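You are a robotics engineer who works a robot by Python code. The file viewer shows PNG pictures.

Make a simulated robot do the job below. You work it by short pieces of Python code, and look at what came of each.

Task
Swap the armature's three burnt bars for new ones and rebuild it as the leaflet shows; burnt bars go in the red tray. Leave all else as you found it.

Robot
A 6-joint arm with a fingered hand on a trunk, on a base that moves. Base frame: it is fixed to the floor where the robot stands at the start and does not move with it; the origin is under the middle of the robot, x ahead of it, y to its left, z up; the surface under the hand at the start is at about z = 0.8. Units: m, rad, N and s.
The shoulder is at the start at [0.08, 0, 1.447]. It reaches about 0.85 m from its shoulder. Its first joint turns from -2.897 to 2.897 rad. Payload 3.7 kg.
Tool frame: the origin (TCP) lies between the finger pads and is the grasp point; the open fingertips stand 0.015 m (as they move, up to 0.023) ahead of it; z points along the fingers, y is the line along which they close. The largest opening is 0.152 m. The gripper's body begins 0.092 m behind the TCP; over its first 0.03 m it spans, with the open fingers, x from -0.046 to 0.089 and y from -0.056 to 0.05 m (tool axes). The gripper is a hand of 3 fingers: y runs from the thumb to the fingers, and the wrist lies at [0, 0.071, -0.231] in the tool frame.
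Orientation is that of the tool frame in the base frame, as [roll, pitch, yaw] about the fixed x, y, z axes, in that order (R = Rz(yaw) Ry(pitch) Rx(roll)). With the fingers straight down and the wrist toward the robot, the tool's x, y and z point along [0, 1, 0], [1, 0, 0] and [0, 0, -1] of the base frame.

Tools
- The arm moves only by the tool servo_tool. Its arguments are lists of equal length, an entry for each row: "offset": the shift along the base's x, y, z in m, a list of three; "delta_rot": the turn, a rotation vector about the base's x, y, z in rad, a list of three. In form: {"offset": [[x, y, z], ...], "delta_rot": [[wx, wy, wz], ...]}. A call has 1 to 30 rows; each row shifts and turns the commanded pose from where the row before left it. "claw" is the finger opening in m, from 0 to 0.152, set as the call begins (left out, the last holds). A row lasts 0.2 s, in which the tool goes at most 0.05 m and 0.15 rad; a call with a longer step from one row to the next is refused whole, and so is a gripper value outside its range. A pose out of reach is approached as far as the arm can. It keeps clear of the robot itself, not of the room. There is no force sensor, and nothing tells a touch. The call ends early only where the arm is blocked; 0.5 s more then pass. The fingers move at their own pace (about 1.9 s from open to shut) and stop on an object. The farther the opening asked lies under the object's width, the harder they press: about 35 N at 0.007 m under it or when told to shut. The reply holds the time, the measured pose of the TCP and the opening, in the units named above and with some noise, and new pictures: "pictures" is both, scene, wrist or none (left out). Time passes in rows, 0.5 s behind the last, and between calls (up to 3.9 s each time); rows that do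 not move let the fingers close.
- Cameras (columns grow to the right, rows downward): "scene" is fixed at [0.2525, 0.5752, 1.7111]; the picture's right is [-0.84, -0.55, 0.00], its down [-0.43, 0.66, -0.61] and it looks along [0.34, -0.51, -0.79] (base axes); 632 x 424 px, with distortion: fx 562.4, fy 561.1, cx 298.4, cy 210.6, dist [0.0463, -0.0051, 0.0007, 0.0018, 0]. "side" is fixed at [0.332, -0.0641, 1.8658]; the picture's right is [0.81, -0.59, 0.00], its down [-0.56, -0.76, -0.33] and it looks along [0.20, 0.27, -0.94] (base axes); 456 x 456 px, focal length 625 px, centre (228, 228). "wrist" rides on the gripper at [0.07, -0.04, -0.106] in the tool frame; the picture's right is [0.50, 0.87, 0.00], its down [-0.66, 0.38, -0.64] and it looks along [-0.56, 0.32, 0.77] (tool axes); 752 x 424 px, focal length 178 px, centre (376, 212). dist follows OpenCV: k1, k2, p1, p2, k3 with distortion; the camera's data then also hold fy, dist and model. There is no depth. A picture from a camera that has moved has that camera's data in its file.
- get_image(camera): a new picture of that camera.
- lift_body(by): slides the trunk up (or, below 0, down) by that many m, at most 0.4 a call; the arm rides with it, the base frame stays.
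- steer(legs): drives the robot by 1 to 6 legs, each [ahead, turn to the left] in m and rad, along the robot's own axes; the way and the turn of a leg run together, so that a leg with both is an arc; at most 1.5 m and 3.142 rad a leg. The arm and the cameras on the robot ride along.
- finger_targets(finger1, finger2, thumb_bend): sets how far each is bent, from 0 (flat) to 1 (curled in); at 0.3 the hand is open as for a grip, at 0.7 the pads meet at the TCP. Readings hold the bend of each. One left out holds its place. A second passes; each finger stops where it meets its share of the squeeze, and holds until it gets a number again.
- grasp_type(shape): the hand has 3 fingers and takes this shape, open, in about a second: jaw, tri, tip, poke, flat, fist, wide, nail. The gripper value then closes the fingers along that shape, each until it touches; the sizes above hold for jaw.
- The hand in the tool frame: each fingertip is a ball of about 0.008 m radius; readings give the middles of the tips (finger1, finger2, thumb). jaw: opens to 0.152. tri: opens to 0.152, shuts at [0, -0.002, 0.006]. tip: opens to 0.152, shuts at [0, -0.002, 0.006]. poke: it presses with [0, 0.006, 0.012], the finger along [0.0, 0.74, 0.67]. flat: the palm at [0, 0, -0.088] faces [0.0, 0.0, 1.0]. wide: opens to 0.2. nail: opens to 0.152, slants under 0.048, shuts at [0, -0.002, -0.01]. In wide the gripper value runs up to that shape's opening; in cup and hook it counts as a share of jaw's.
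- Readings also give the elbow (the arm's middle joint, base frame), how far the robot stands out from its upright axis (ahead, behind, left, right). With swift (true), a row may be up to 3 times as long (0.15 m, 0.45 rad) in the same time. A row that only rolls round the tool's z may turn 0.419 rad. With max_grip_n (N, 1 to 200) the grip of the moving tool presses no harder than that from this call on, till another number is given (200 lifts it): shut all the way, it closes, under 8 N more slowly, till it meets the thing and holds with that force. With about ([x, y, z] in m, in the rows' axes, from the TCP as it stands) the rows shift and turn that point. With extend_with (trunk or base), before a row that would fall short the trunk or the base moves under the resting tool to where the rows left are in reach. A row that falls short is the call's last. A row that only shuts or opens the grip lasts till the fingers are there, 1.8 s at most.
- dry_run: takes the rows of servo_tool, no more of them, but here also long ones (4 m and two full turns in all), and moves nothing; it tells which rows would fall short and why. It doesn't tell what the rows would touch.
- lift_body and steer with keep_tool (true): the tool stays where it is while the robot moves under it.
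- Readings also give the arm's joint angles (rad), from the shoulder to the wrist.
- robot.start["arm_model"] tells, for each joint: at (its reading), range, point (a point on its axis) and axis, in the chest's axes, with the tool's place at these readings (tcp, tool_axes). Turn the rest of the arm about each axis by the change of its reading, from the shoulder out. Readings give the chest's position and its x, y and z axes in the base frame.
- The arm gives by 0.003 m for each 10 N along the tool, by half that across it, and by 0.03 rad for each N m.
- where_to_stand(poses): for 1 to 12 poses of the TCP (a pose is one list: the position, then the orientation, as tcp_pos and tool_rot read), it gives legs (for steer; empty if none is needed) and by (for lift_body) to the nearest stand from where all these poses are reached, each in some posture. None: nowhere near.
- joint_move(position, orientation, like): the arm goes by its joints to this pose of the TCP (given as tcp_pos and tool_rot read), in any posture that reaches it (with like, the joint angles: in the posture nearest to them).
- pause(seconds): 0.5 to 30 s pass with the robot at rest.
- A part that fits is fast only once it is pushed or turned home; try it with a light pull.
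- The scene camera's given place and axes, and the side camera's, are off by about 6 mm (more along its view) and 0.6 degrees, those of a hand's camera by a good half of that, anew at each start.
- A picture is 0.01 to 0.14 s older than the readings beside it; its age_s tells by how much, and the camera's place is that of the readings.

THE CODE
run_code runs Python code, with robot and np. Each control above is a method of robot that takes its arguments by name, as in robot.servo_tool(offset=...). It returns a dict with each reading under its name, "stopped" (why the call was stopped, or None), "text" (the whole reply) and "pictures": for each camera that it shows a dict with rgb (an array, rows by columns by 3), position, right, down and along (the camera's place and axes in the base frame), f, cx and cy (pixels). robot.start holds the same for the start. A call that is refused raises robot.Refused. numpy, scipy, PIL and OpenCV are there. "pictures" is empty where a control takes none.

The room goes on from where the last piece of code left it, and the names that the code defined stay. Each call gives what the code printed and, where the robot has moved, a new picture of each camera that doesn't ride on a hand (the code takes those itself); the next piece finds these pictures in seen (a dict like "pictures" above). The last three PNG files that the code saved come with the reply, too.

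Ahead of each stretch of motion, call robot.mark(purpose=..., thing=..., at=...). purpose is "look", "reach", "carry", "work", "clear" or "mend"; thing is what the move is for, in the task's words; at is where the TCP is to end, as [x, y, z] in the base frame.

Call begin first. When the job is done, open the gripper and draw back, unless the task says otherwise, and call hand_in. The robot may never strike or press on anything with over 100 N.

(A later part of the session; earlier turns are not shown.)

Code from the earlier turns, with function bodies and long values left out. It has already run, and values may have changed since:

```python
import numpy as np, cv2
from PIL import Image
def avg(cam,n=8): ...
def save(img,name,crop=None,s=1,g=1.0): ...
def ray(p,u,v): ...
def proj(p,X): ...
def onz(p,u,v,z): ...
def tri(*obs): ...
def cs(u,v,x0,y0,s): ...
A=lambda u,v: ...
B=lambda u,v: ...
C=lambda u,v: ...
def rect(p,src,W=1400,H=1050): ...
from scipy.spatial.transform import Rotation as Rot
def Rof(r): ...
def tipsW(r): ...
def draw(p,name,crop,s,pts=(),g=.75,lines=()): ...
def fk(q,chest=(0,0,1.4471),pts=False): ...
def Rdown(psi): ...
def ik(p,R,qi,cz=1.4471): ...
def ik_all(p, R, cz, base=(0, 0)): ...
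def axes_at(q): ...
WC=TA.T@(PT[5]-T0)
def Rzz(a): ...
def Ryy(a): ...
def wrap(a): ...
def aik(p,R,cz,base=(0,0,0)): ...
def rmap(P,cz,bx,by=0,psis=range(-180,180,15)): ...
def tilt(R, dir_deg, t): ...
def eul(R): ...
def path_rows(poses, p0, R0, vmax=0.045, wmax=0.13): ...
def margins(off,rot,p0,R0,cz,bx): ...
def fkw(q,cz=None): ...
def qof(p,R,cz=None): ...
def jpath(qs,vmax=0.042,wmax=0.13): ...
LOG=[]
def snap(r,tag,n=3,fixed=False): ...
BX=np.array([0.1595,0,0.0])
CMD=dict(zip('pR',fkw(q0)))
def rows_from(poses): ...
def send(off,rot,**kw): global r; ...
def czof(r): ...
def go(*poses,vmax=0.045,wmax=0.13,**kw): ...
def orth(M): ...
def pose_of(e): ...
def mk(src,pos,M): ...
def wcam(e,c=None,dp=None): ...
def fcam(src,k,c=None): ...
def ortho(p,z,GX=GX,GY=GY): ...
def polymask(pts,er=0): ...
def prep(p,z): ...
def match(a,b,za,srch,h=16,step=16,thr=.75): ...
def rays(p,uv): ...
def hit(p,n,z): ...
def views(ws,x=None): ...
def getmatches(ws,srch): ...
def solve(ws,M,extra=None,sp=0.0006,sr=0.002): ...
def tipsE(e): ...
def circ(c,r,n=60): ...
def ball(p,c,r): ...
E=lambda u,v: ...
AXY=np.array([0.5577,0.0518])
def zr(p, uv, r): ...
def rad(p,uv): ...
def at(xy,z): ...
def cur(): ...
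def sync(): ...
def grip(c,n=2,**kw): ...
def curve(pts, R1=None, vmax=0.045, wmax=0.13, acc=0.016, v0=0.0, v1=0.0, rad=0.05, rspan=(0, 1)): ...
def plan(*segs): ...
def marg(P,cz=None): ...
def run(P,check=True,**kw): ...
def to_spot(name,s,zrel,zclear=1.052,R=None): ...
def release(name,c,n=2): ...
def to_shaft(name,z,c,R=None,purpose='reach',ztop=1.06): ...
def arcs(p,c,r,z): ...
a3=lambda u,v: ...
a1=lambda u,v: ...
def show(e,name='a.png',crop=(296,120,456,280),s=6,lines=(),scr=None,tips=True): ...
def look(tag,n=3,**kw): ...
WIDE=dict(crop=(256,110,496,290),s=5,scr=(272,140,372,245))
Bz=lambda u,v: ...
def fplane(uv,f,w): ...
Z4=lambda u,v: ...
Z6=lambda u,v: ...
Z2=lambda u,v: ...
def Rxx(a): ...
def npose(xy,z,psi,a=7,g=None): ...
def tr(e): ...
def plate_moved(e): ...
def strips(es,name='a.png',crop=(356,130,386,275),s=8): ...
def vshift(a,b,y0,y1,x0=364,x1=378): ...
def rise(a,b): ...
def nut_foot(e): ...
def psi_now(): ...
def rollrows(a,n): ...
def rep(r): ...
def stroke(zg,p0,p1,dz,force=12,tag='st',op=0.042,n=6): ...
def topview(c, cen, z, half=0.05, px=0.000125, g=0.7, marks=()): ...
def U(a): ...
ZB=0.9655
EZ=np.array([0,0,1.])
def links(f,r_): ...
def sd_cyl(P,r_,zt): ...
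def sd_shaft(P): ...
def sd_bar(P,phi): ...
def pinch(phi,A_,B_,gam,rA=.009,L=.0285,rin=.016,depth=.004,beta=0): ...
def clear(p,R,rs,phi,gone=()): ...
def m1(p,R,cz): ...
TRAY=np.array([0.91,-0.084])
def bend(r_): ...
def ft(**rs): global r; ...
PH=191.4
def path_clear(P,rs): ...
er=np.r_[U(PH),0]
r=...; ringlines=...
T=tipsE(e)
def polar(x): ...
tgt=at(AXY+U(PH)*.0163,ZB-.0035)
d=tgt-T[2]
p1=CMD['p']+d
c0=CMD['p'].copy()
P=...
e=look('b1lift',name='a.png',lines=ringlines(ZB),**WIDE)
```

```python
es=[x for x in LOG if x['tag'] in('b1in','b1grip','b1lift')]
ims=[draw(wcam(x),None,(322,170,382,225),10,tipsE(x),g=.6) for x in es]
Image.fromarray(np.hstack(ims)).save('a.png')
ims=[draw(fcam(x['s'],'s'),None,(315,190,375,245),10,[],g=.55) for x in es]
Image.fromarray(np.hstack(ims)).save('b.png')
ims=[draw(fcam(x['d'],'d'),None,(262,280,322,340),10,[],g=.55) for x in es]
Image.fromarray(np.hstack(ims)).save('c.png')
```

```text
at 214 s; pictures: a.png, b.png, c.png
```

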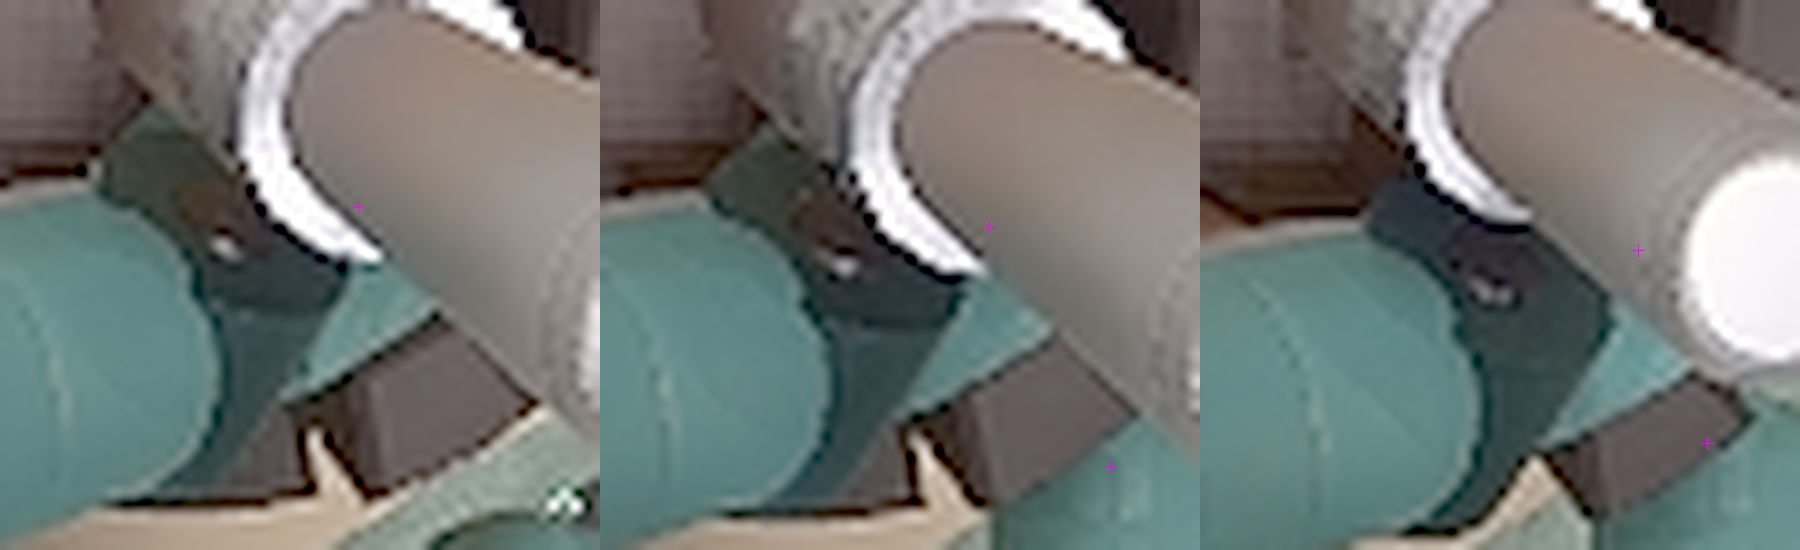

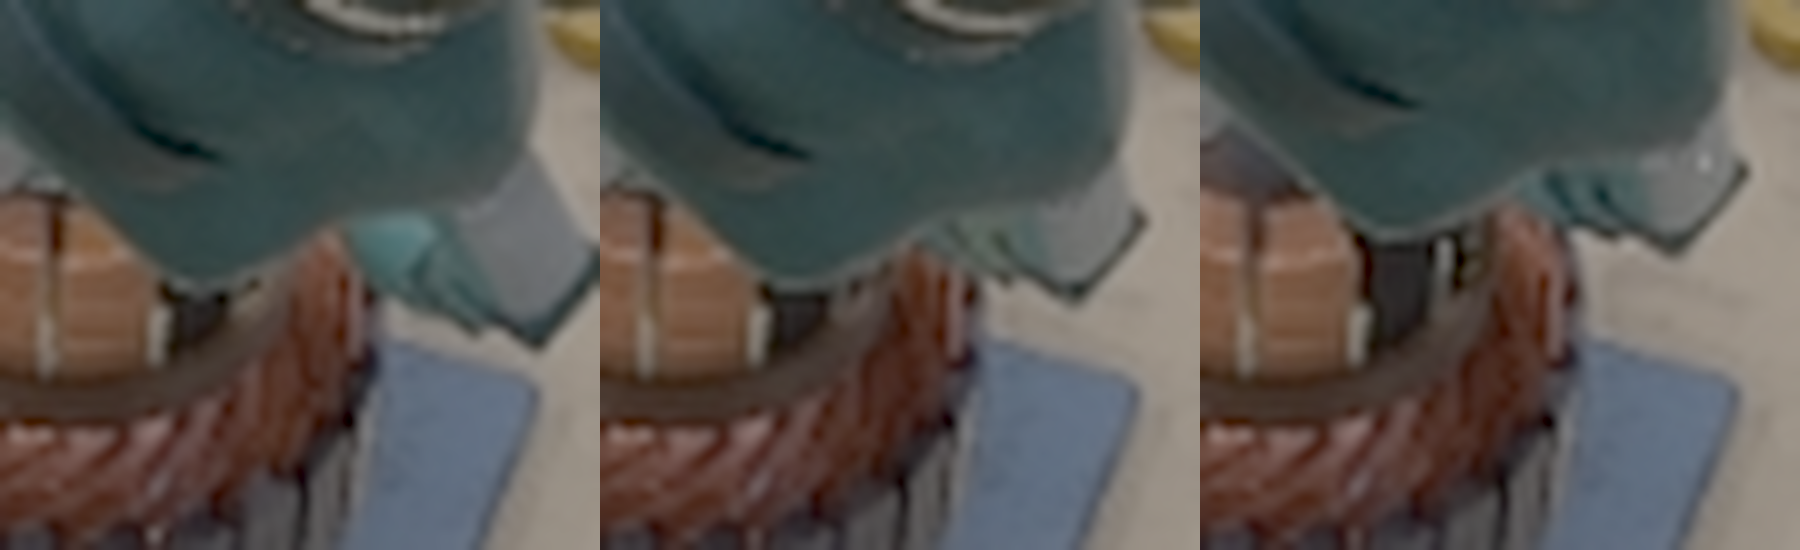

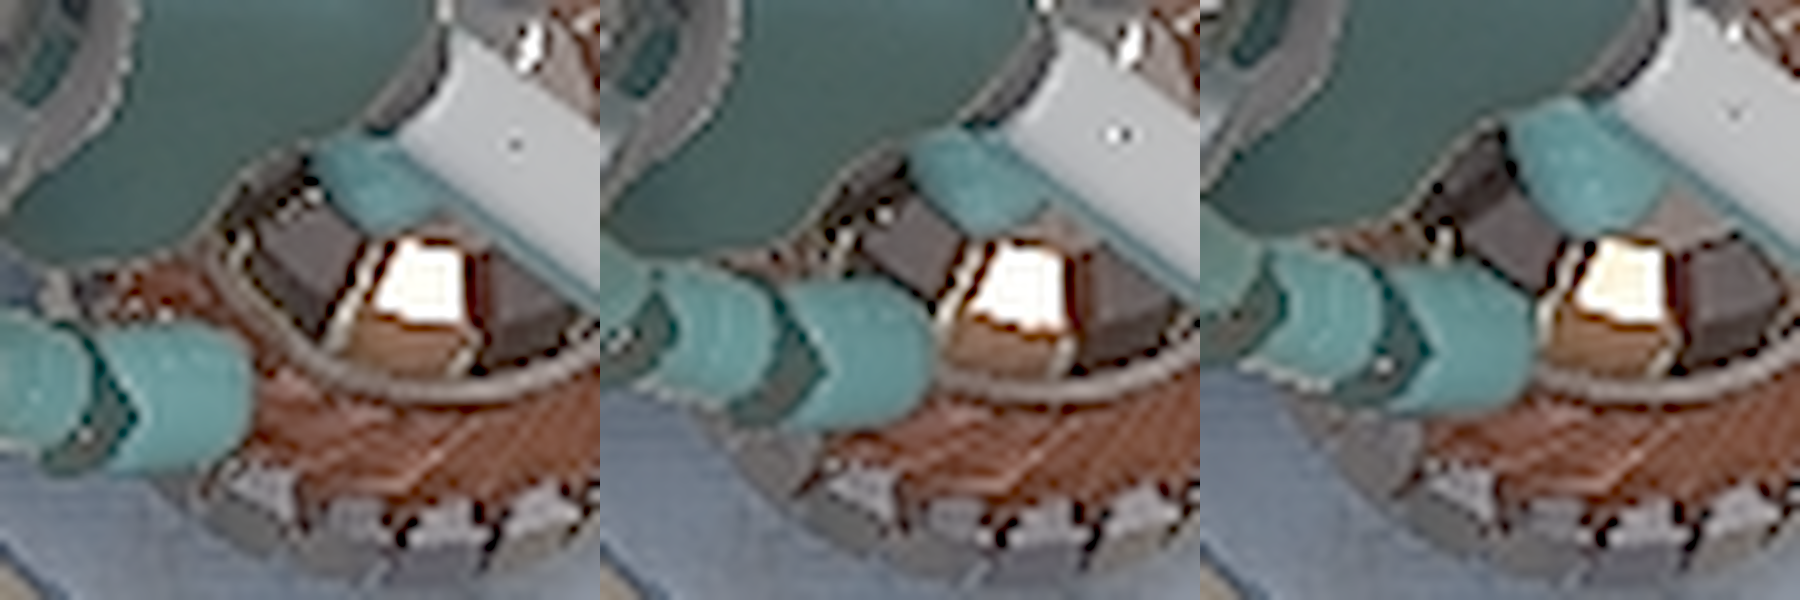

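```python
def loc(x,phi): d=x[:2]-AXY;return np.round([d@U(phi)*1e3,d@U(phi+90)*1e3,(x[2]-ZB)*1e3],1)
for x in es: print([loc(t,PH) for t in tipsE(x)[1:]])
ims=[draw(wcam(es[2]),None,(345,195,390,235),20,[],g=.6),draw(fcam(es[2]['d'],'d'),None,(275,282,315,322),20,tipsE(es[2]),g=.55,lines=ringlines(ZB))]
Image.fromarray(np.hstack(ims)).save('a.png')
```

```text
[array([ 58.2,  -0.9, -10.1]), array([18. ,  0.9, -4. ])]
[array([46.1,  3.4, -9.2]), array([18. ,  1.4, -1.1])]
[array([44.9,  4.3,  1.3]), array([21.3,  3.9, 11.4])]
at 214 s; pictures: a.png
```

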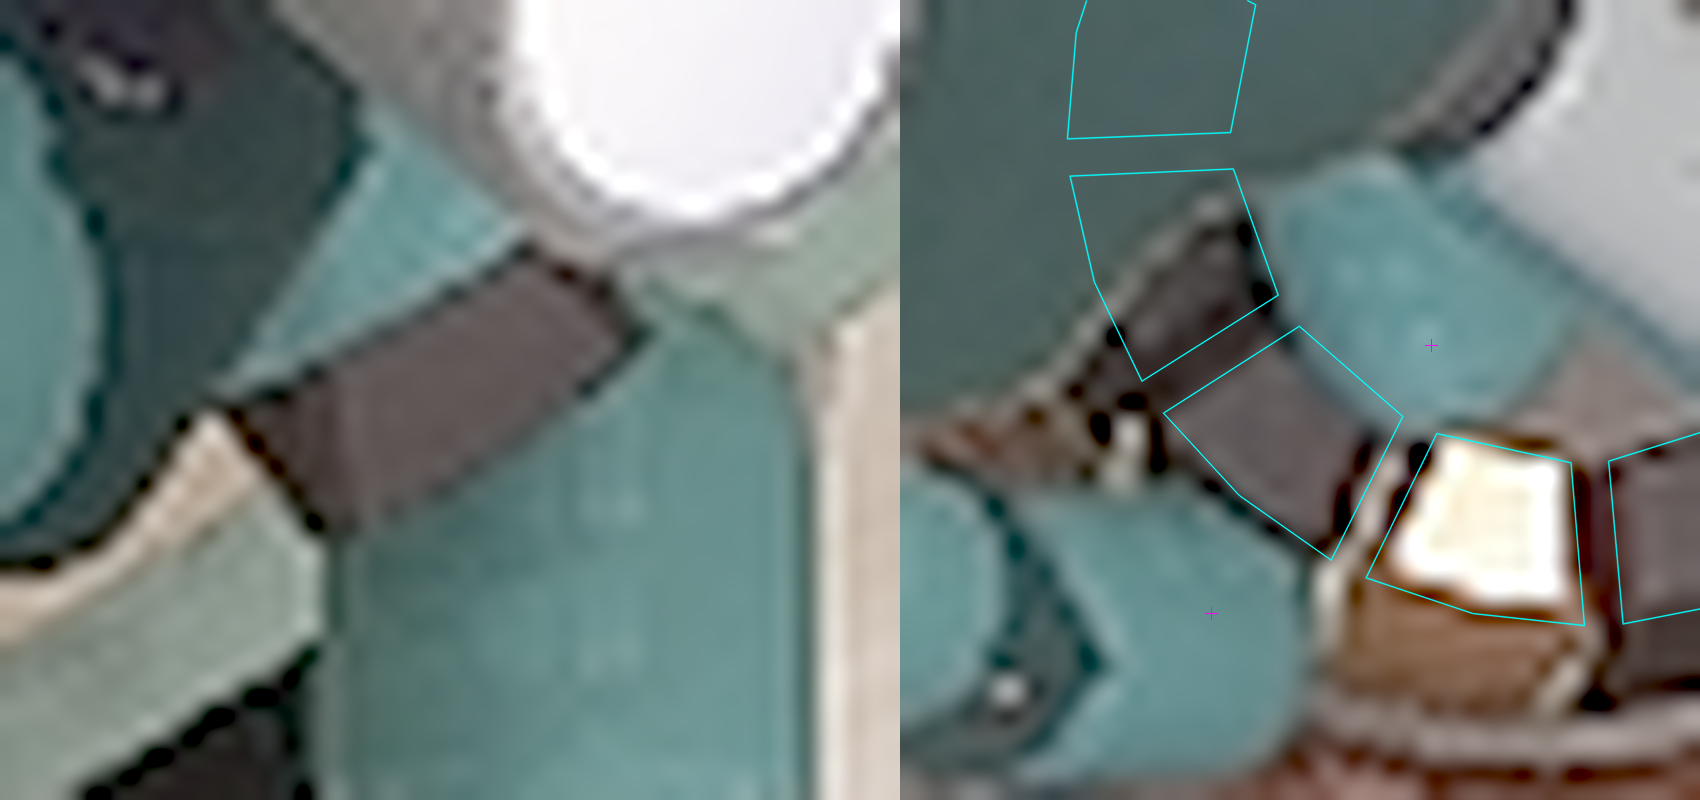

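```python
cw=wcam(es[2]);cd=fcam(es[2]['d'],'d')
for a,b in [((361.25,221.25),(287.75,302.25)),((377,211.25),(296,309))]:
    X,err=tri((cw,*a),(cd,*b));print(loc(X,PH),err)
cw1=wcam(es[0]);cd0=fcam(es[0]['d'],'d')
for a,b in [((322+38.5-.5,170+49-.5),(262+26-.5,280+24.5-.5)),((322+53.5-.5,170+40-.5),(262+33.5-.5,280+30.5-.5))]:
    X,err=tri((cw1,*a),(cd0,*b));print('before',loc(X,PH),err)
```

```text
[38.8 -7.5 12.6] [np.float64(0.0007195192392511486), np.float64(0.0007195192392511101)]
[38.3  7.5 12.2] [np.float64(0.0009221005558951175), np.float64(0.0009221005558952096)]
before [38.  -7.  -0.4] [np.float64(0.0004603754062547113), np.float64(0.00046037540625475456)]
before [37.5  6.9 -0. ] [np.float64(0.0005926107618436788), np.float64(0.0005926107618437079)]
at 214 s; pictures: none, as the robot has not moved
```

```python
pf,Rf=cur()
# bar top centre / foot in tool frame (FK frame incl. ~1.5 mm bias)
top=at(AXY+U(PH)*.0325,ZB+.0125);BT=Rf.T@(top-pf);BF=Rf.T@(top-EZ*.035-pf);print(BT,BF)
def Rz(d): return Rot.from_euler('z',d,degrees=True).as_matrix()
for spot in [(0.89,-0.12),(0.885,-0.085)]:
  for dy in (20,35,50,65,80):
    for tl in (0,10,20):
        Rt=Rot.from_rotvec([0,-np.radians(tl),0]).as_matrix()@Rz(dy)@CMD['R'];pt=at(spot,.815)-Rt@BF
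        print(spot,dy,tl,np.round(Rt[:,2],2),[(cz,m1(pt,Rt,cz)) for cz in (1.477,1.40,1.35,1.30,1.25)])
print([m1(CMD['p']+[0,0,z],CMD['R'],1.477) for z in (0,.03,.06,.09,.12)])
```

```text
[-0.009   0.0009  0.0009] [-0.0239 -0.0061  0.0317]
Traceback (most recent call last):
  File "code79", line 9, in <module>
    print(spot,dy,tl,np.round(Rt[:,2],2),[(cz,m1(pt,Rt,cz)) for cz in (1.477,1.40,1.35,1.30,1.25)])
                                              ~~^^^^^^^^^^
  File "code66", line 4, in m1
    o=aik(p,R,cz,BX);return (round(float(o[0][0]),2),round(float(o[0][1][6]),1)) if o else None
  File "code8", line 13, in aik
    M=(Rzz(-q1)@Ryy(-q2-q4)).T@R@Rz.T   # = Rz(-q5)Ry(-q6)Rz(-q7)
                                 ^^^^
AttributeError: 'function' object has no attribute 'T'
at 214 s; pictures: none, as the robot has not moved
```

```python
Tz,Rz=fk(np.zeros(7),(0,0,0));print(Rz)
print(aik(*cur(),czof(r),BX)[0],r['joint angles'])
def RZ(d): return Rot.from_euler('z',d,degrees=True).as_matrix()
def RY(d): return Rot.from_euler('y',d,degrees=True).as_matrix()
for spot in [(0.89,-0.12),(0.885,-0.085)]:
  for dy in (20,35,50,65,80):
    for tl in (0,10,20):
        Rt=RY(-tl)@RZ(dy)@CMD['R'];pt=at(spot,.815)-Rt@BF
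        print(spot,dy,tl,np.round(Rt[:,2],2),[(cz,m1(pt,Rt,cz)) for cz in (1.477,1.40,1.35,1.30,1.25)])
print([m1(CMD['p']+[0,0,z],CMD['R'],1.477) for z in (0,.03,.06,.09,.12)])
```

```text
[[-0.0001  0.7659  0.643 ]
 [ 1.     -0.      0.0002]
 [ 0.0001  0.643  -0.7659]]
(np.float64(0.40118849926590894), array([-0.4074, -0.2161,  0.    ,  2.1644, -0.087 , -1.319 ,  2.4783])) [-0.407, -0.216, 0.0, 2.164, -0.087, -1.319, 2.478]
(0.89, -0.12) 20 0 [ 0.34 -0.32 -0.88] [(1.477, None), (1.4, None), (1.35, None), (1.3, None), (1.25, (0.43, 1.5))]
(0.89, -0.12) 20 10 [ 0.49 -0.32 -0.81] [(1.477, None), (1.4, None), (1.35, (0.24, 1.1)), (1.3, (0.61, 1.3)), (1.25, (0.8, 1.4))]
(0.89, -0.12) 20 20 [ 0.62 -0.32 -0.71] [(1.477, None), (1.4, None), (1.35, (0.55, 1.0)), (1.3, (0.81, 1.2)), (1.25, (0.91, 1.4))]
(0.89, -0.12) 35 0 [ 0.41 -0.22 -0.88] [(1.477, None), (1.4, None), (1.35, None), (1.3, None), (1.25, (0.32, 1.2))]
(0.89, -0.12) 35 10 [ 0.56 -0.22 -0.8 ] [(1.477, None), (1.4, None), (1.35, None), (1.3, (0.54, 1.0)), (1.25, (0.67, 1.2))]
(0.89, -0.12) 35 20 [ 0.69 -0.22 -0.69] [(1.477, None), (1.4, None), (1.35, (0.47, 0.7)), (1.3, (0.76, 0.9)), (1.25, (0.76, 1.1))]
(0.89, -0.12) 50 0 [ 0.46 -0.11 -0.88] [(1.477, None), (1.4, None), (1.35, None), (1.3, None), (1.25, None)]
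(0.89, -0.12) 50 10 [ 0.6  -0.11 -0.79] [(1.477, None), (1.4, None), (1.35, None), (1.3, (0.36, 0.7)), (1.25, (0.54, 0.9))]
(0.89, -0.12) 50 20 [ 0.73 -0.11 -0.67] [(1.477, None), (1.4, None), (1.35, (0.28, 0.4)), (1.3, (0.65, 0.6)), (1.25, (0.61, 0.8))]
(0.89, -0.12) 65 0 [ 0.47  0.01 -0.88] [(1.477, None), (1.4, None), (1.35, None), (1.3, None), (1.25, None)]
(0.89, -0.12) 65 10 [ 0.62  0.01 -0.79] [(1.477, None), (1.4, None), (1.35, None), (1.3, None), (1.25, (0.39, 0.6))]
(0.89, -0.12) 65 20 [ 0.74  0.01 -0.67] [(1.477, None), (1.4, None), (1.35, None), (1.3, (0.47, 0.4)), (1.25, (0.48, 0.5))]
(0.89, -0.12) 80 0 [ 0.45  0.14 -0.88] [(1.477, None), (1.4, None), (1.35, None), (1.3, None), (1.25, None)]
(0.89, -0.12) 80 10 [ 0.6   0.14 -0.79] [(1.477, None), (1.4, None), (1.35, None), (1.3, None), (1.25, None)]
(0.89, -0.12) 80 20 [ 0.73  0.14 -0.67] [(1.477, None), (1.4, None), (1.35, None), (1.3, None), (1.25, (0.39, 0.2))]
(0.885, -0.085) 20 0 [ 0.34 -0.32 -0.88] [(1.477, None), (1.4, None), (1.35, None), (1.3, (0.31, 1.4)), (1.25, (0.57, 1.6))]
(0.885, -0.085) 20 10 [ 0.49 -0.32 -0.81] [(1.477, None), (1.4, None), (1.35, (0.44, 1.3)), (1.3, (0.71, 1.4)), (1.25, (0.8, 1.5))]
(0.885, -0.085) 20 20 [ 0.62 -0.32 -0.71] [(1.477, None), (1.4, (0.17, 0.7)), (1.35, (0.66, 1.2)), (1.3, (0.89, 1.3)), (1.25, (0.92, 1.4))]
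(0.885, -0.085) 35 0 [ 0.41 -0.22 -0.88] [(1.477, None), (1.4, None), (1.35, None), (1.3, (0.18, 1.1)), (1.25, (0.51, 1.3))]
(0.885, -0.085) 35 10 [ 0.56 -0.22 -0.8 ] [(1.477, None), (1.4, None), (1.35, (0.36, 0.9)), (1.3, (0.67, 1.1)), (1.25, (0.66, 1.2))]
(0.885, -0.085) 35 20 [ 0.69 -0.22 -0.69] [(1.477, None), (1.4, None), (1.35, (0.61, 0.8)), (1.3, (0.86, 1.0)), (1.25, (0.77, 1.1))]
(0.885, -0.085) 50 0 [ 0.46 -0.11 -0.88] [(1.477, None), (1.4, None), (1.35, None), (1.3, None), (1.25, (0.32, 1.0))]
(0.885, -0.085) 50 10 [ 0.6  -0.11 -0.79] [(1.477, None), (1.4, None), (1.35, None), (1.3, (0.55, 0.8)), (1.25, (0.53, 1.0))]
(0.885, -0.085) 50 20 [ 0.73 -0.11 -0.67] [(1.477, None), (1.4, None), (1.35, (0.5, 0.6)), (1.3, (0.75, 0.7)), (1.25, (0.61, 0.9))]
(0.885, -0.085) 65 0 [ 0.47  0.01 -0.88] [(1.477, None), (1.4, None), (1.35, None), (1.3, None), (1.25, None)]
(0.885, -0.085) 65 10 [ 0.62  0.01 -0.79] [(1.477, None), (1.4, None), (1.35, None), (1.3, (0.3, 0.5)), (1.25, (0.42, 0.7))]
(0.885, -0.085) 65 20 [ 0.74  0.01 -0.67] [(1.477, None), (1.4, None), (1.35, (0.28, 0.3)), (1.3, (0.61, 0.5)), (1.25, (0.47, 0.6))]
(0.885, -0.085) 80 0 [ 0.45  0.14 -0.88] [(1.477, None), (1.4, None), (1.35, None), (1.3, None), (1.25, None)]
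(0.885, -0.085) 80 10 [ 0.6   0.14 -0.79] [(1.477, None), (1.4, None), (1.35, None), (1.3, None), (1.25, (0.27, 0.3))]
(0.885, -0.085) 80 20 [ 0.73  0.14 -0.67] [(1.477, None), (1.4, None), (1.35, None), (1.3, (0.44, 0.2)), (1.25, (0.36, 0.3))]
[(0.4, 2.5), (0.31, 2.5), (0.22, 2.5), (0.14, 2.4), (0.07, 2.4)]
at 214 s; pictures: none, as the robot has not moved
```

```python
def hand_pts(rs,bar=None):
    pts=[];rad_=[]
    for f,r_ in rs.items():
        a,b=links(f,r_);pts.append(a);rad_.append(b)
    pts+=[np.array([[0,0,-.135],[.075,-.043,-.112],[0,.035,-.18],[0,.071,-.231]])];rad_+=[np.array([.052,.02,.05,.055])]
    if bar is not None:
        pts.append(np.linspace(bar[0],bar[1],6));rad_.append(np.full(6,.009))
    return np.vstack(pts),np.concatenate(rad_)
def sd_rim(X):
    d=X[:,:2]-np.array(TRAY[:2]);a=np.abs(d@U(12))-.052+.002;b=np.abs(d@U(102))-.0725+.002
    h=np.abs(np.hypot(np.maximum(a,0),np.maximum(b,0))+np.minimum(np.maximum(a,b),0))-.002
    return np.hypot(np.maximum(h,0),np.maximum(X[:,2]-.836,0))
def sd_leaf(X):
    a=np.array([.794,.05,.81]);b=np.array([.935,.082,1.065]);c=np.array([1.05,.1,.81]);o=np.full(len(X),9.)
    for u,v in((a,b),(b,c)):
        for k in np.arange(0,.3,.02):
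            s=np.r_[U(102),0]*k;t=np.clip((X-u-s)@(v-u)/((v-u)@(v-u)),0,1);o=np.minimum(o,np.linalg.norm(X-u-s-np.outer(t,v-u),axis=1))
    return o
def chk(P,rs,bar=None):
    H,Q=hand_pts(rs,bar);out=[]
    for p_,R_ in P:
        X=H@R_.T+p_
        out.append([int(round(1e3*(f-Q).min())) for f in(sd_shaft(X),sd_cyl(X,.037,ZB),sd_rim(X),sd_leaf(X))])
    return np.array(out).T
RS1={'t':.0056,'f2':.0216,'f1':.061}
for spot in [(0.905,-0.122),(0.9,-0.085),(0.895,-0.05)]:
  for dy,tl in ((0,10),(0,15),(10,10),(10,15),(20,15)):
    Rt=RY(-tl)@RZ(dy)@CMD['R'];pt=at(spot,.815)-Rt@BF
    print(spot,dy,tl,pt,[(cz,m1(pt,Rt,cz)) for cz in (1.33,1.30,1.28)],chk([(pt,Rt)],RS1)[2:,0],chk([(pt,Rt)],{'t':.012,'f2':.033,'f1':.061})[2:,0])
print(np.round(topview(fcam(es[2]['s'],'s'),np.array(TRAY[:2]),.836,half=.11,px=.0003).shape))
Image.fromarray(topview(fcam(es[2]['s'],'s'),np.array(TRAY[:2]),.836,half=.11,px=.0003)).save('a.png')
```

```text
(0.905, -0.122) 0 10 [ 0.9051 -0.1257  0.855 ] [(1.33, None), (1.3, (0.4, 1.7)), (1.28, (0.52, 1.8))] [ 7 86] [-3 86]
(0.905, -0.122) 0 15 [ 0.9016 -0.1257  0.8549] [(1.33, (0.38, 1.6)), (1.3, (0.58, 1.7)), (1.28, (0.67, 1.8))] [ 3 87] [-6 87]
(0.905, -0.122) 10 10 [ 0.9056 -0.1245  0.8551] [(1.33, (0.13, 1.3)), (1.3, (0.44, 1.5)), (1.28, (0.55, 1.6))] [ 6 91] [-3 91]
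(0.905, -0.122) 10 15 [ 0.9021 -0.1245  0.855 ] [(1.33, (0.41, 1.4)), (1.3, (0.6, 1.5)), (1.28, (0.69, 1.5))] [ 3 92] [-6 92]
(0.905, -0.122) 20 15 [ 0.9024 -0.1231  0.8551] [(1.33, (0.4, 1.1)), (1.3, (0.59, 1.2)), (1.28, (0.68, 1.3))] [ 3 99] [-6 99]
(0.9, -0.085) 0 10 [ 0.9001 -0.0887  0.855 ] [(1.33, (0.31, 1.8)), (1.3, (0.53, 1.9)), (1.28, (0.62, 1.9))] [ 9 51] [-1 51]
(0.9, -0.085) 0 15 [ 0.8966 -0.0887  0.8549] [(1.33, (0.51, 1.8)), (1.3, (0.67, 1.8)), (1.28, (0.76, 1.9))] [ 5 52] [-4 52]
(0.9, -0.085) 10 10 [ 0.9006 -0.0875  0.8551] [(1.33, (0.38, 1.5)), (1.3, (0.57, 1.6)), (1.28, (0.66, 1.7))] [ 8 57] [-1 57]
(0.9, -0.085) 10 15 [ 0.8971 -0.0875  0.855 ] [(1.33, (0.54, 1.5)), (1.3, (0.7, 1.6)), (1.28, (0.78, 1.6))] [ 4 58] [-5 58]
(0.9, -0.085) 20 15 [ 0.8974 -0.0861  0.8551] [(1.33, (0.54, 1.3)), (1.3, (0.7, 1.4)), (1.28, (0.78, 1.4))] [ 4 66] [-4 66]
(0.895, -0.05) 0 10 [ 0.8951 -0.0537  0.855 ] [(1.33, (0.42, 1.9)), (1.3, (0.6, 2.0)), (1.28, (0.69, 2.0))] [10 19] [ 1 19]
(0.895, -0.05) 0 15 [ 0.8916 -0.0537  0.8549] [(1.33, (0.58, 1.9)), (1.3, (0.73, 1.9)), (1.28, (0.81, 2.0))] [ 6 23] [-3 23]
(0.895, -0.05) 10 10 [ 0.8956 -0.0525  0.8551] [(1.33, (0.48, 1.6)), (1.3, (0.65, 1.7)), (1.28, (0.73, 1.7))] [ 9 26] [ 1 26]
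(0.895, -0.05) 10 15 [ 0.8921 -0.0525  0.855 ] [(1.33, (0.62, 1.6)), (1.3, (0.77, 1.7)), (1.28, (0.84, 1.7))] [ 5 29] [-3 29]
(0.895, -0.05) 20 15 [ 0.8924 -0.0511  0.8551] [(1.33, (0.64, 1.4)), (1.3, (0.78, 1.4)), (1.28, (0.85, 1.5))] [ 5 37] [-3 37]
[733 733   3]
at 214 s; pictures: a.png
```

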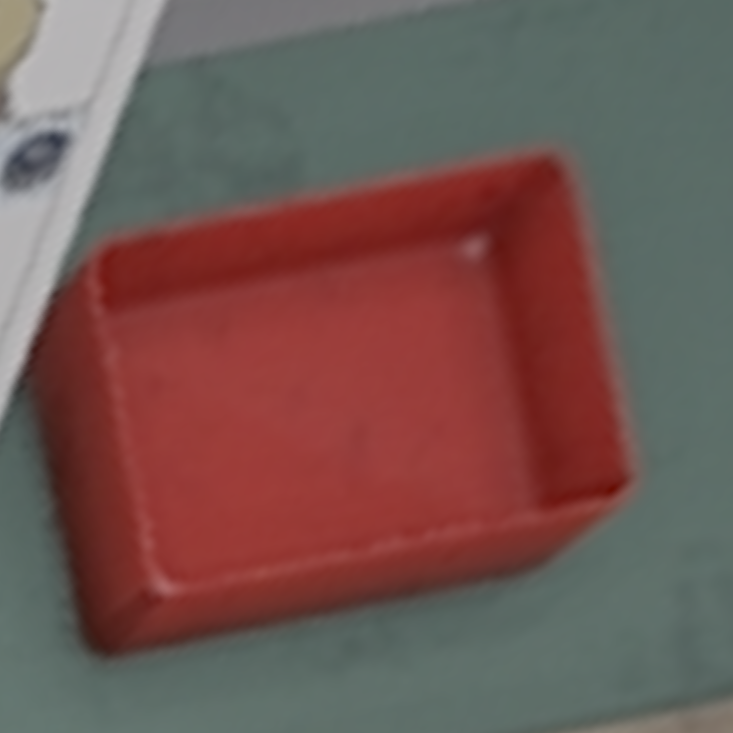

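```python
DZ=.215
Rt=RY(-5)@RZ(10)@CMD['R'];pt=at((0.908,-0.110),.815)-Rt@BF
c0=CMD['p'].copy()
P=plan(dict(pts=[c0+er*.002+EZ*.014],vmax=.008,v1=.008),
       dict(pts=[at(c0[:2]+er[:2]*.012,1.082),(0.58,-0.035,1.082),pt+EZ*DZ],v0=.008,R1=Rt,rspan=(.2,.9),rad=.04))
m=marg(P);C=chk(P,RS1,(BT,BF));print(len(P),m,C,m1(pt,Rt,1.477-DZ),chk([(pt,Rt)],{'t':.02,'f2':.029,'f1':.061}).T)
if min(m)>.08 and C[0,3:].min()>=0 and C[3].min()>20:
    robot.mark(purpose='carry',thing='first burnt bar',at=[float(v) for v in pt])
    run(P)
    e=look('b1over',name='a.png',crop=(256,110,496,290),s=5)
    print(r['fingertips'])
```

```text
16 [0.38, 0.35, 0.3, 0.2, 0.11, 0.14, 0.23, 0.33, 0.38, 0.44, 0.52, 0.61, 0.71, 0.77, 0.54, 0.41] [[  2   4   6  13  25  42  73  91 109 136 170 207 244 275 296 304]
 [-12 -11  -3  27  63  70  82 101 129 155 179 208 241 273 293 301]
 [334 338 348 363 373 350 322 290 261 235 214 198 189 186 188 189]
 [285 289 298 316 331 318 295 263 231 201 175 152 136 129 129 130]] (0.41, 1.6) [[213 200   8  79]]
t 218.0 cmd [ 0.9121 -0.1125  1.0699] read [ 0.9124 -0.1132  1.0698] fk [ 0.9115 -0.1128  1.0688] dR [-0.004  -0.0004  0.0018] open 0.0501 bend [0.42, 0.62, 0.7] cz 1.477
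[[0.0531, 0.0307, 0.0058], [-0.0176, 0.0113, 0.0103], [-0.0003, -0.0073, 0.0048]]
at 218 s; pictures: scene, side, a.png
```

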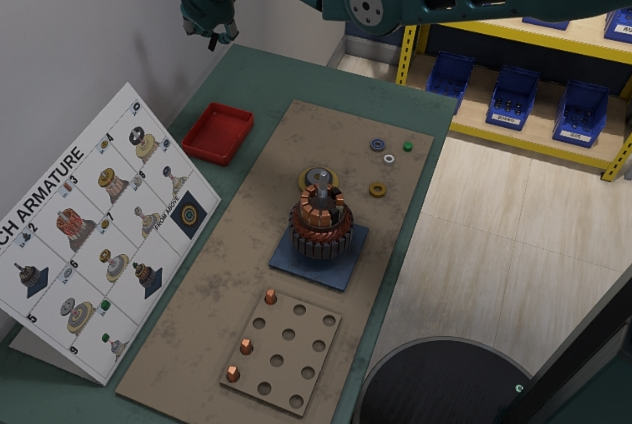

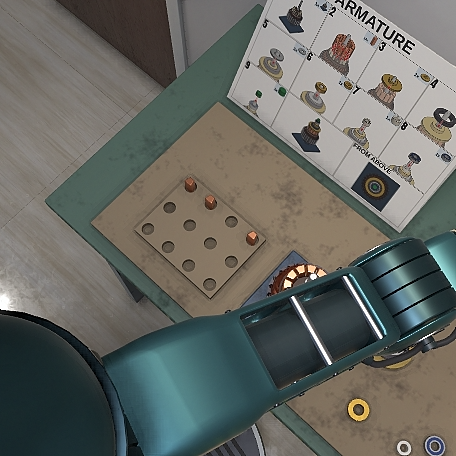

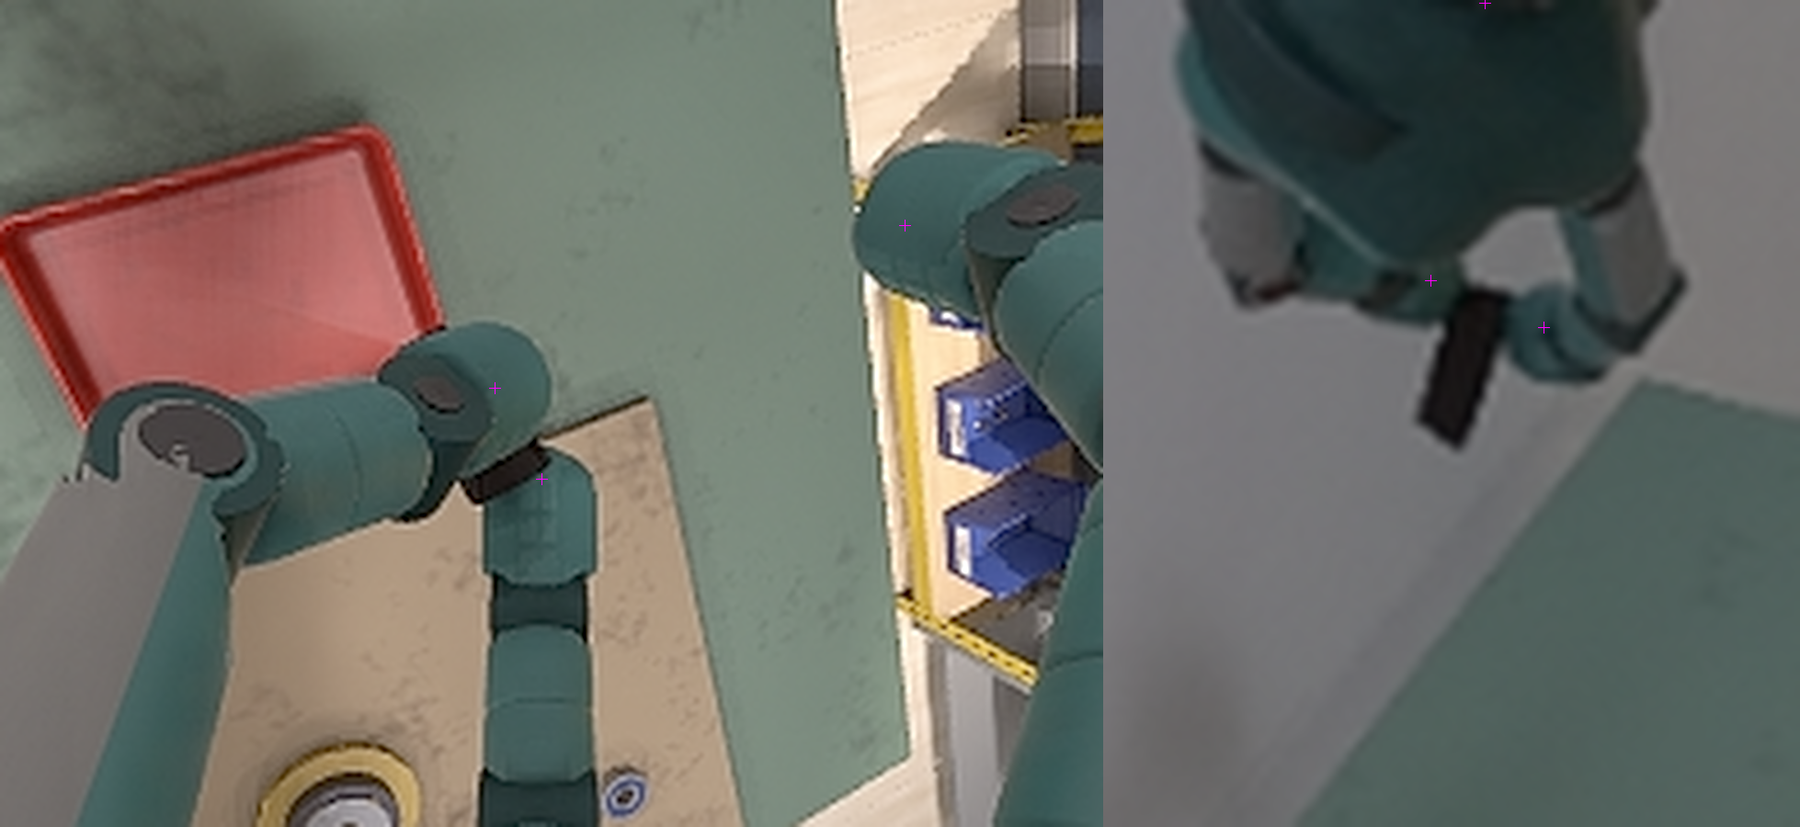

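```python
pf,Rf=cur();el=np.array(r['elbow']);w=pf+Rf@WC;print(el,w,r['joint angles'])
sh=np.array([.2394,0,czof(r)])
for dz in (.18,.2,.215):
    X=np.vstack([np.linspace(sh,el,20),np.linspace(el,w,20)])-EZ*dz
    print(dz,np.linalg.norm(X-at(AXY,1.031),axis=1).min())
sc=fcam(e['s'],'s')
i1=draw(sc,None,(180,0,260,70),10,tipsE(e),lines=[np.array([pf+Rf@BT,pf+Rf@BF])])
i2=draw(sc,None,(290,160,360,230),10,[],lines=ringlines(ZB),g=.6)
Image.fromarray(np.hstack([i1,i2])).save('a.png')
```

```text
[ 0.5311 -0.044   1.3071] [ 0.7925 -0.0847  1.2766] [0.152, 0.944, 0.0, 0.651, 0.415, -0.997, 1.618]
0.18 0.13654758575327214
0.2 0.12372001238297811
0.215 0.11531184637343564
at 218 s; pictures: a.png
```

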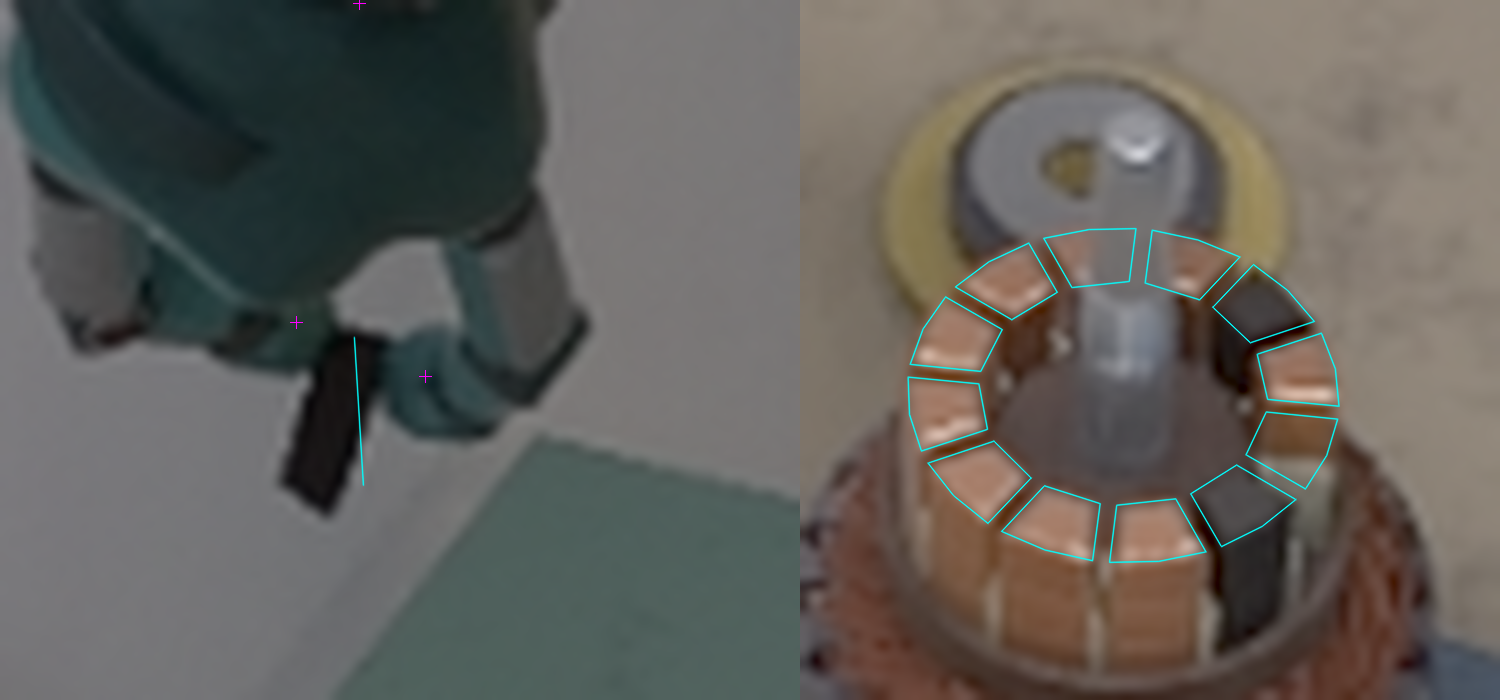

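```python
def body(by):
    global r
    z0=czof(r);r=robot.lift_body(by=by);dz=czof(r)-z0;CMD['p']=CMD['p']+EZ*by;rep(r);print('moved',round(dz,4),r['stopped']);return r
body(-0.212)
e=look('b1down',name='a.png',crop=(256,110,496,290),s=5)
print(r['fingertips'])
```

```text
t 221.2 cmd [ 0.9121 -0.1125  0.8579] read [ 0.9135 -0.1138  0.8588] fk [ 0.9108 -0.1137  0.8581] dR [-0.0031  0.0016  0.0015] open 0.0501 bend [0.42, 0.62, 0.7] cz 1.265
moved -0.212 None
[[0.0531, 0.0307, 0.0058], [-0.0176, 0.0113, 0.0103], [-0.0003, -0.0073, 0.0048]]
at 221 s; pictures: scene, side, a.png
```

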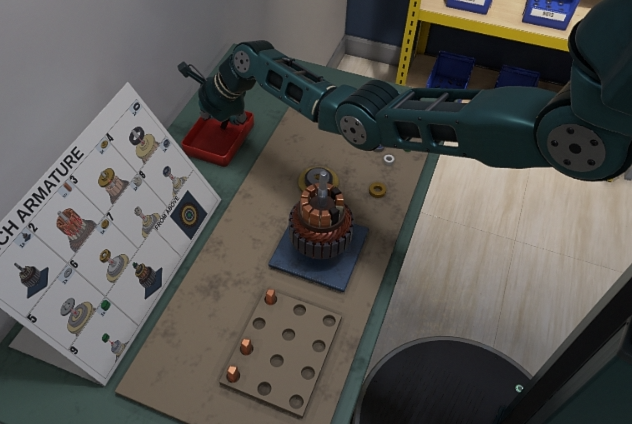

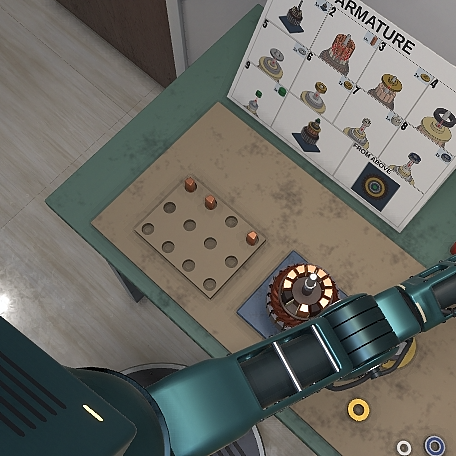

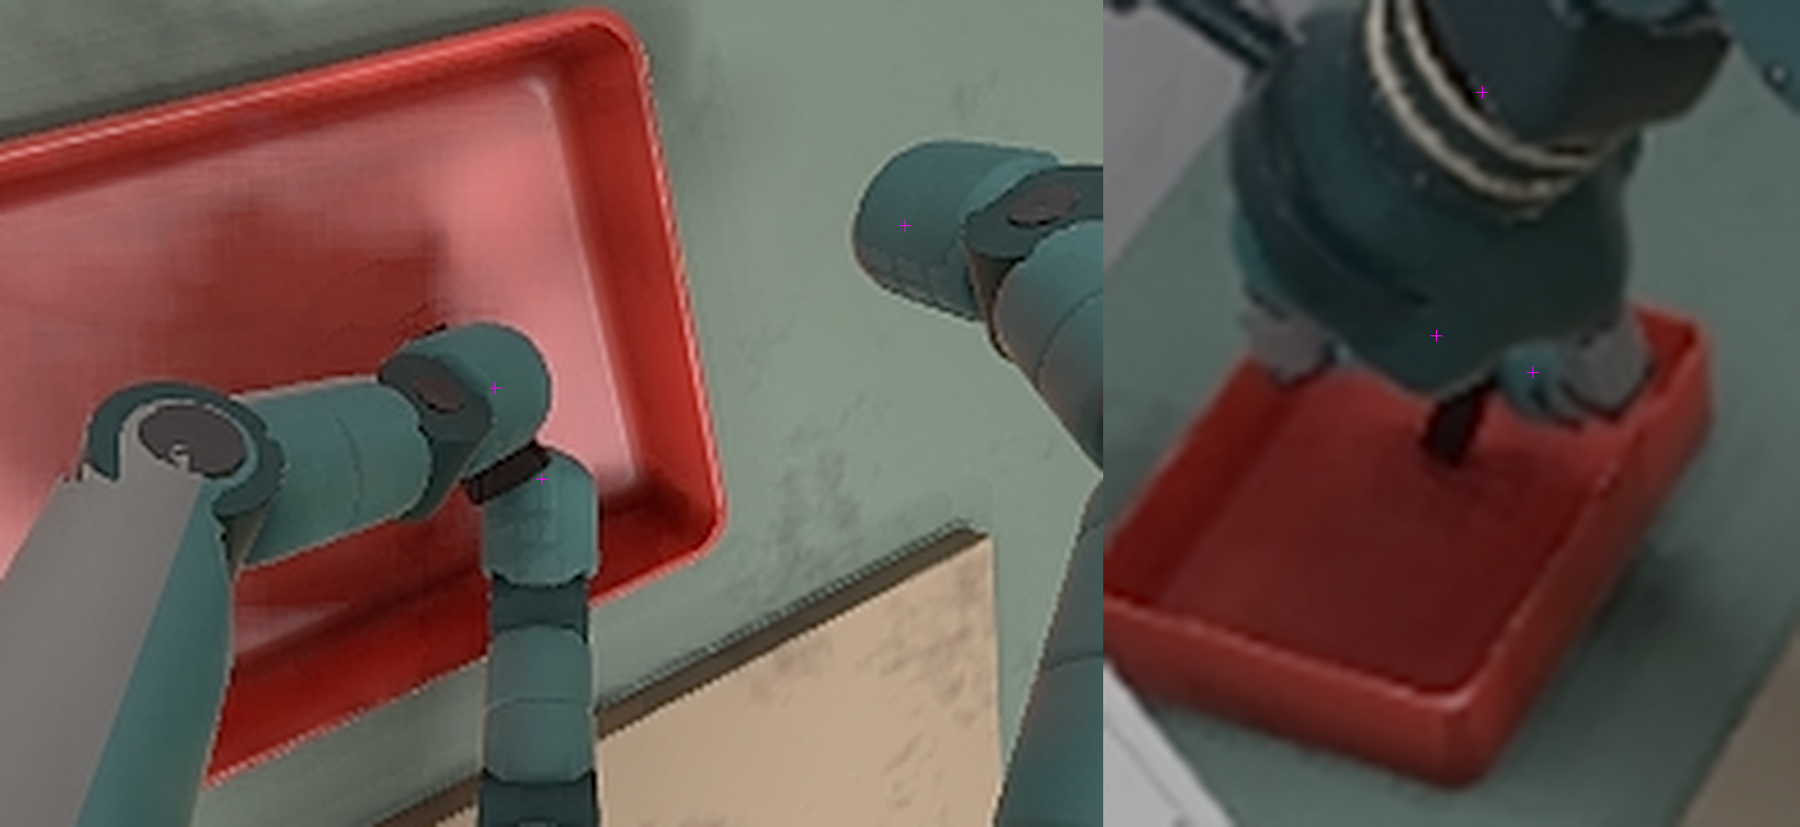

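```python
def psi_of(R): return float(np.degrees(np.arctan2(R[1,1],R[0,1])))
for ph in (161.4,251.4):
  for A_,B_ in (('t','f2'),('t','f1'),('f1','f2'),('f2','f1'),('f1','t'),('f2','t')):
    for gam in (27,):
        p_,R_,rs_=pinch(ph,A_,B_,gam,.011,beta=8,depth=.005)
        print(ph,A_,B_,gam,'psi',round(psi_of(R_)),np.round(R_[:,2],2),[m1(p_+EZ*z,R_,1.477) for z in(0,.05,.1)],clear(p_,R_,rs_,ph,gone=(191.4,))[A_])
```

```text
161.4 t f2 27 psi -163 [-0.03 -0.47 -0.88] [(-0.14, 3.1), (-0.05, 3.1), (0.04, 3.0)] (-1.6, 0.6, 0.0)
161.4 t f1 27 psi 125 [ 0.26  0.39 -0.88] [(0.4, -1.8), (0.24, -1.9), (0.1, -2.0)] (-1.6, 1.5, 0.0)
161.4 f1 f2 27 psi -116 [ 0.26  0.39 -0.88] [(0.5, 1.7), (0.43, 1.9), (0.3, 2.1)] (-1.6, 1.5, 0.0)
161.4 f2 f1 27 psi 79 [-0.03 -0.47 -0.88] [(-0.29, -1.2), (-0.36, -1.5), (-0.4, -1.7)] (-1.6, 0.6, 0.0)
161.4 f1 t 27 psi -37 [-0.03 -0.47 -0.88] [(-0.34, 1.3), (-0.51, 1.4), (-0.67, 1.5)] (-1.6, 0.6, 0.0)
161.4 f2 t 27 psi -1 [ 0.26  0.39 -0.88] [(-0.34, -0.1), (-0.51, 0.1), (-0.68, 0.3)] (-1.6, 1.5, 0.0)
251.4 t f2 27 psi -73 [ 0.47 -0.03 -0.88] [(0.26, 1.1), (0.11, 1.2), (-0.06, 1.4)] (-1.6, 0.6, -0.0)
251.4 t f1 27 psi -145 [-0.39  0.26 -0.88] [(0.3, 2.7), (0.16, 2.8), (0.02, 2.9)] (-1.6, 0.6, -0.0)
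251.4 f1 f2 27 psi -26 [-0.39  0.26 -0.88] [(-0.53, 0.6), (-0.68, 0.9), (-0.77, 1.3)] (-1.6, 0.6, -0.0)
251.4 f2 f1 27 psi 169 [ 0.47 -0.03 -0.88] [(0.48, -2.3), (0.29, -2.5), (0.12, -2.6)] (-1.6, 0.6, -0.0)
251.4 f1 t 27 psi 53 [ 0.47 -0.03 -0.88] [(-0.05, -0.6), (-0.21, -0.8), (-0.37, -0.9)] (-1.6, 0.6, -0.0)
251.4 f2 t 27 psi 89 [-0.39  0.26 -0.88] [(-0.13, -1.9), (-0.29, -2.0), (-0.43, -2.1)] (-1.6, 0.6, -0.0)
at 221 s; pictures: none, as the robot has not moved
```

```python
print(chk([(CMD['p']+[.001,0,-.004],CMD['R'])],{'t':.012,'f2':.0326,'f1':.061}).T)
send([[0.001,0,-.004]],[[0,0,0]])
robot.mark(purpose='clear',thing='first burnt bar',at=[float(v) for v in CMD['p']+[0,0,.212]])
ft(t=.010,f2=.030)
e=look('b1rel',name='a.png',crop=(256,110,496,290),s=5)
```

```text
[[214 200   5  79]]
t 221.8 cmd [ 0.9131 -0.1125  0.8539] read [ 0.9135 -0.1143  0.8535] fk [ 0.9121 -0.1126  0.8543] dR [-0.0015  0.0012  0.0007] open 0.0501 bend [0.42, 0.62, 0.7] cz 1.265
t 222.8 cmd [ 0.9131 -0.1125  0.8539] read [ 0.9133 -0.1144  0.8532] fk [ 0.9126 -0.1128  0.8546] dR [-0.003  -0.0011  0.0014] open 0.0533 bend [0.42, 0.58, 0.68] cz 1.265
[[0.0531, 0.0307, 0.0058], [-0.0274, 0.0148, 0.0084], [-0.0004, -0.0119, 0.005]] None
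at 223 s; pictures: scene, side, a.png
```

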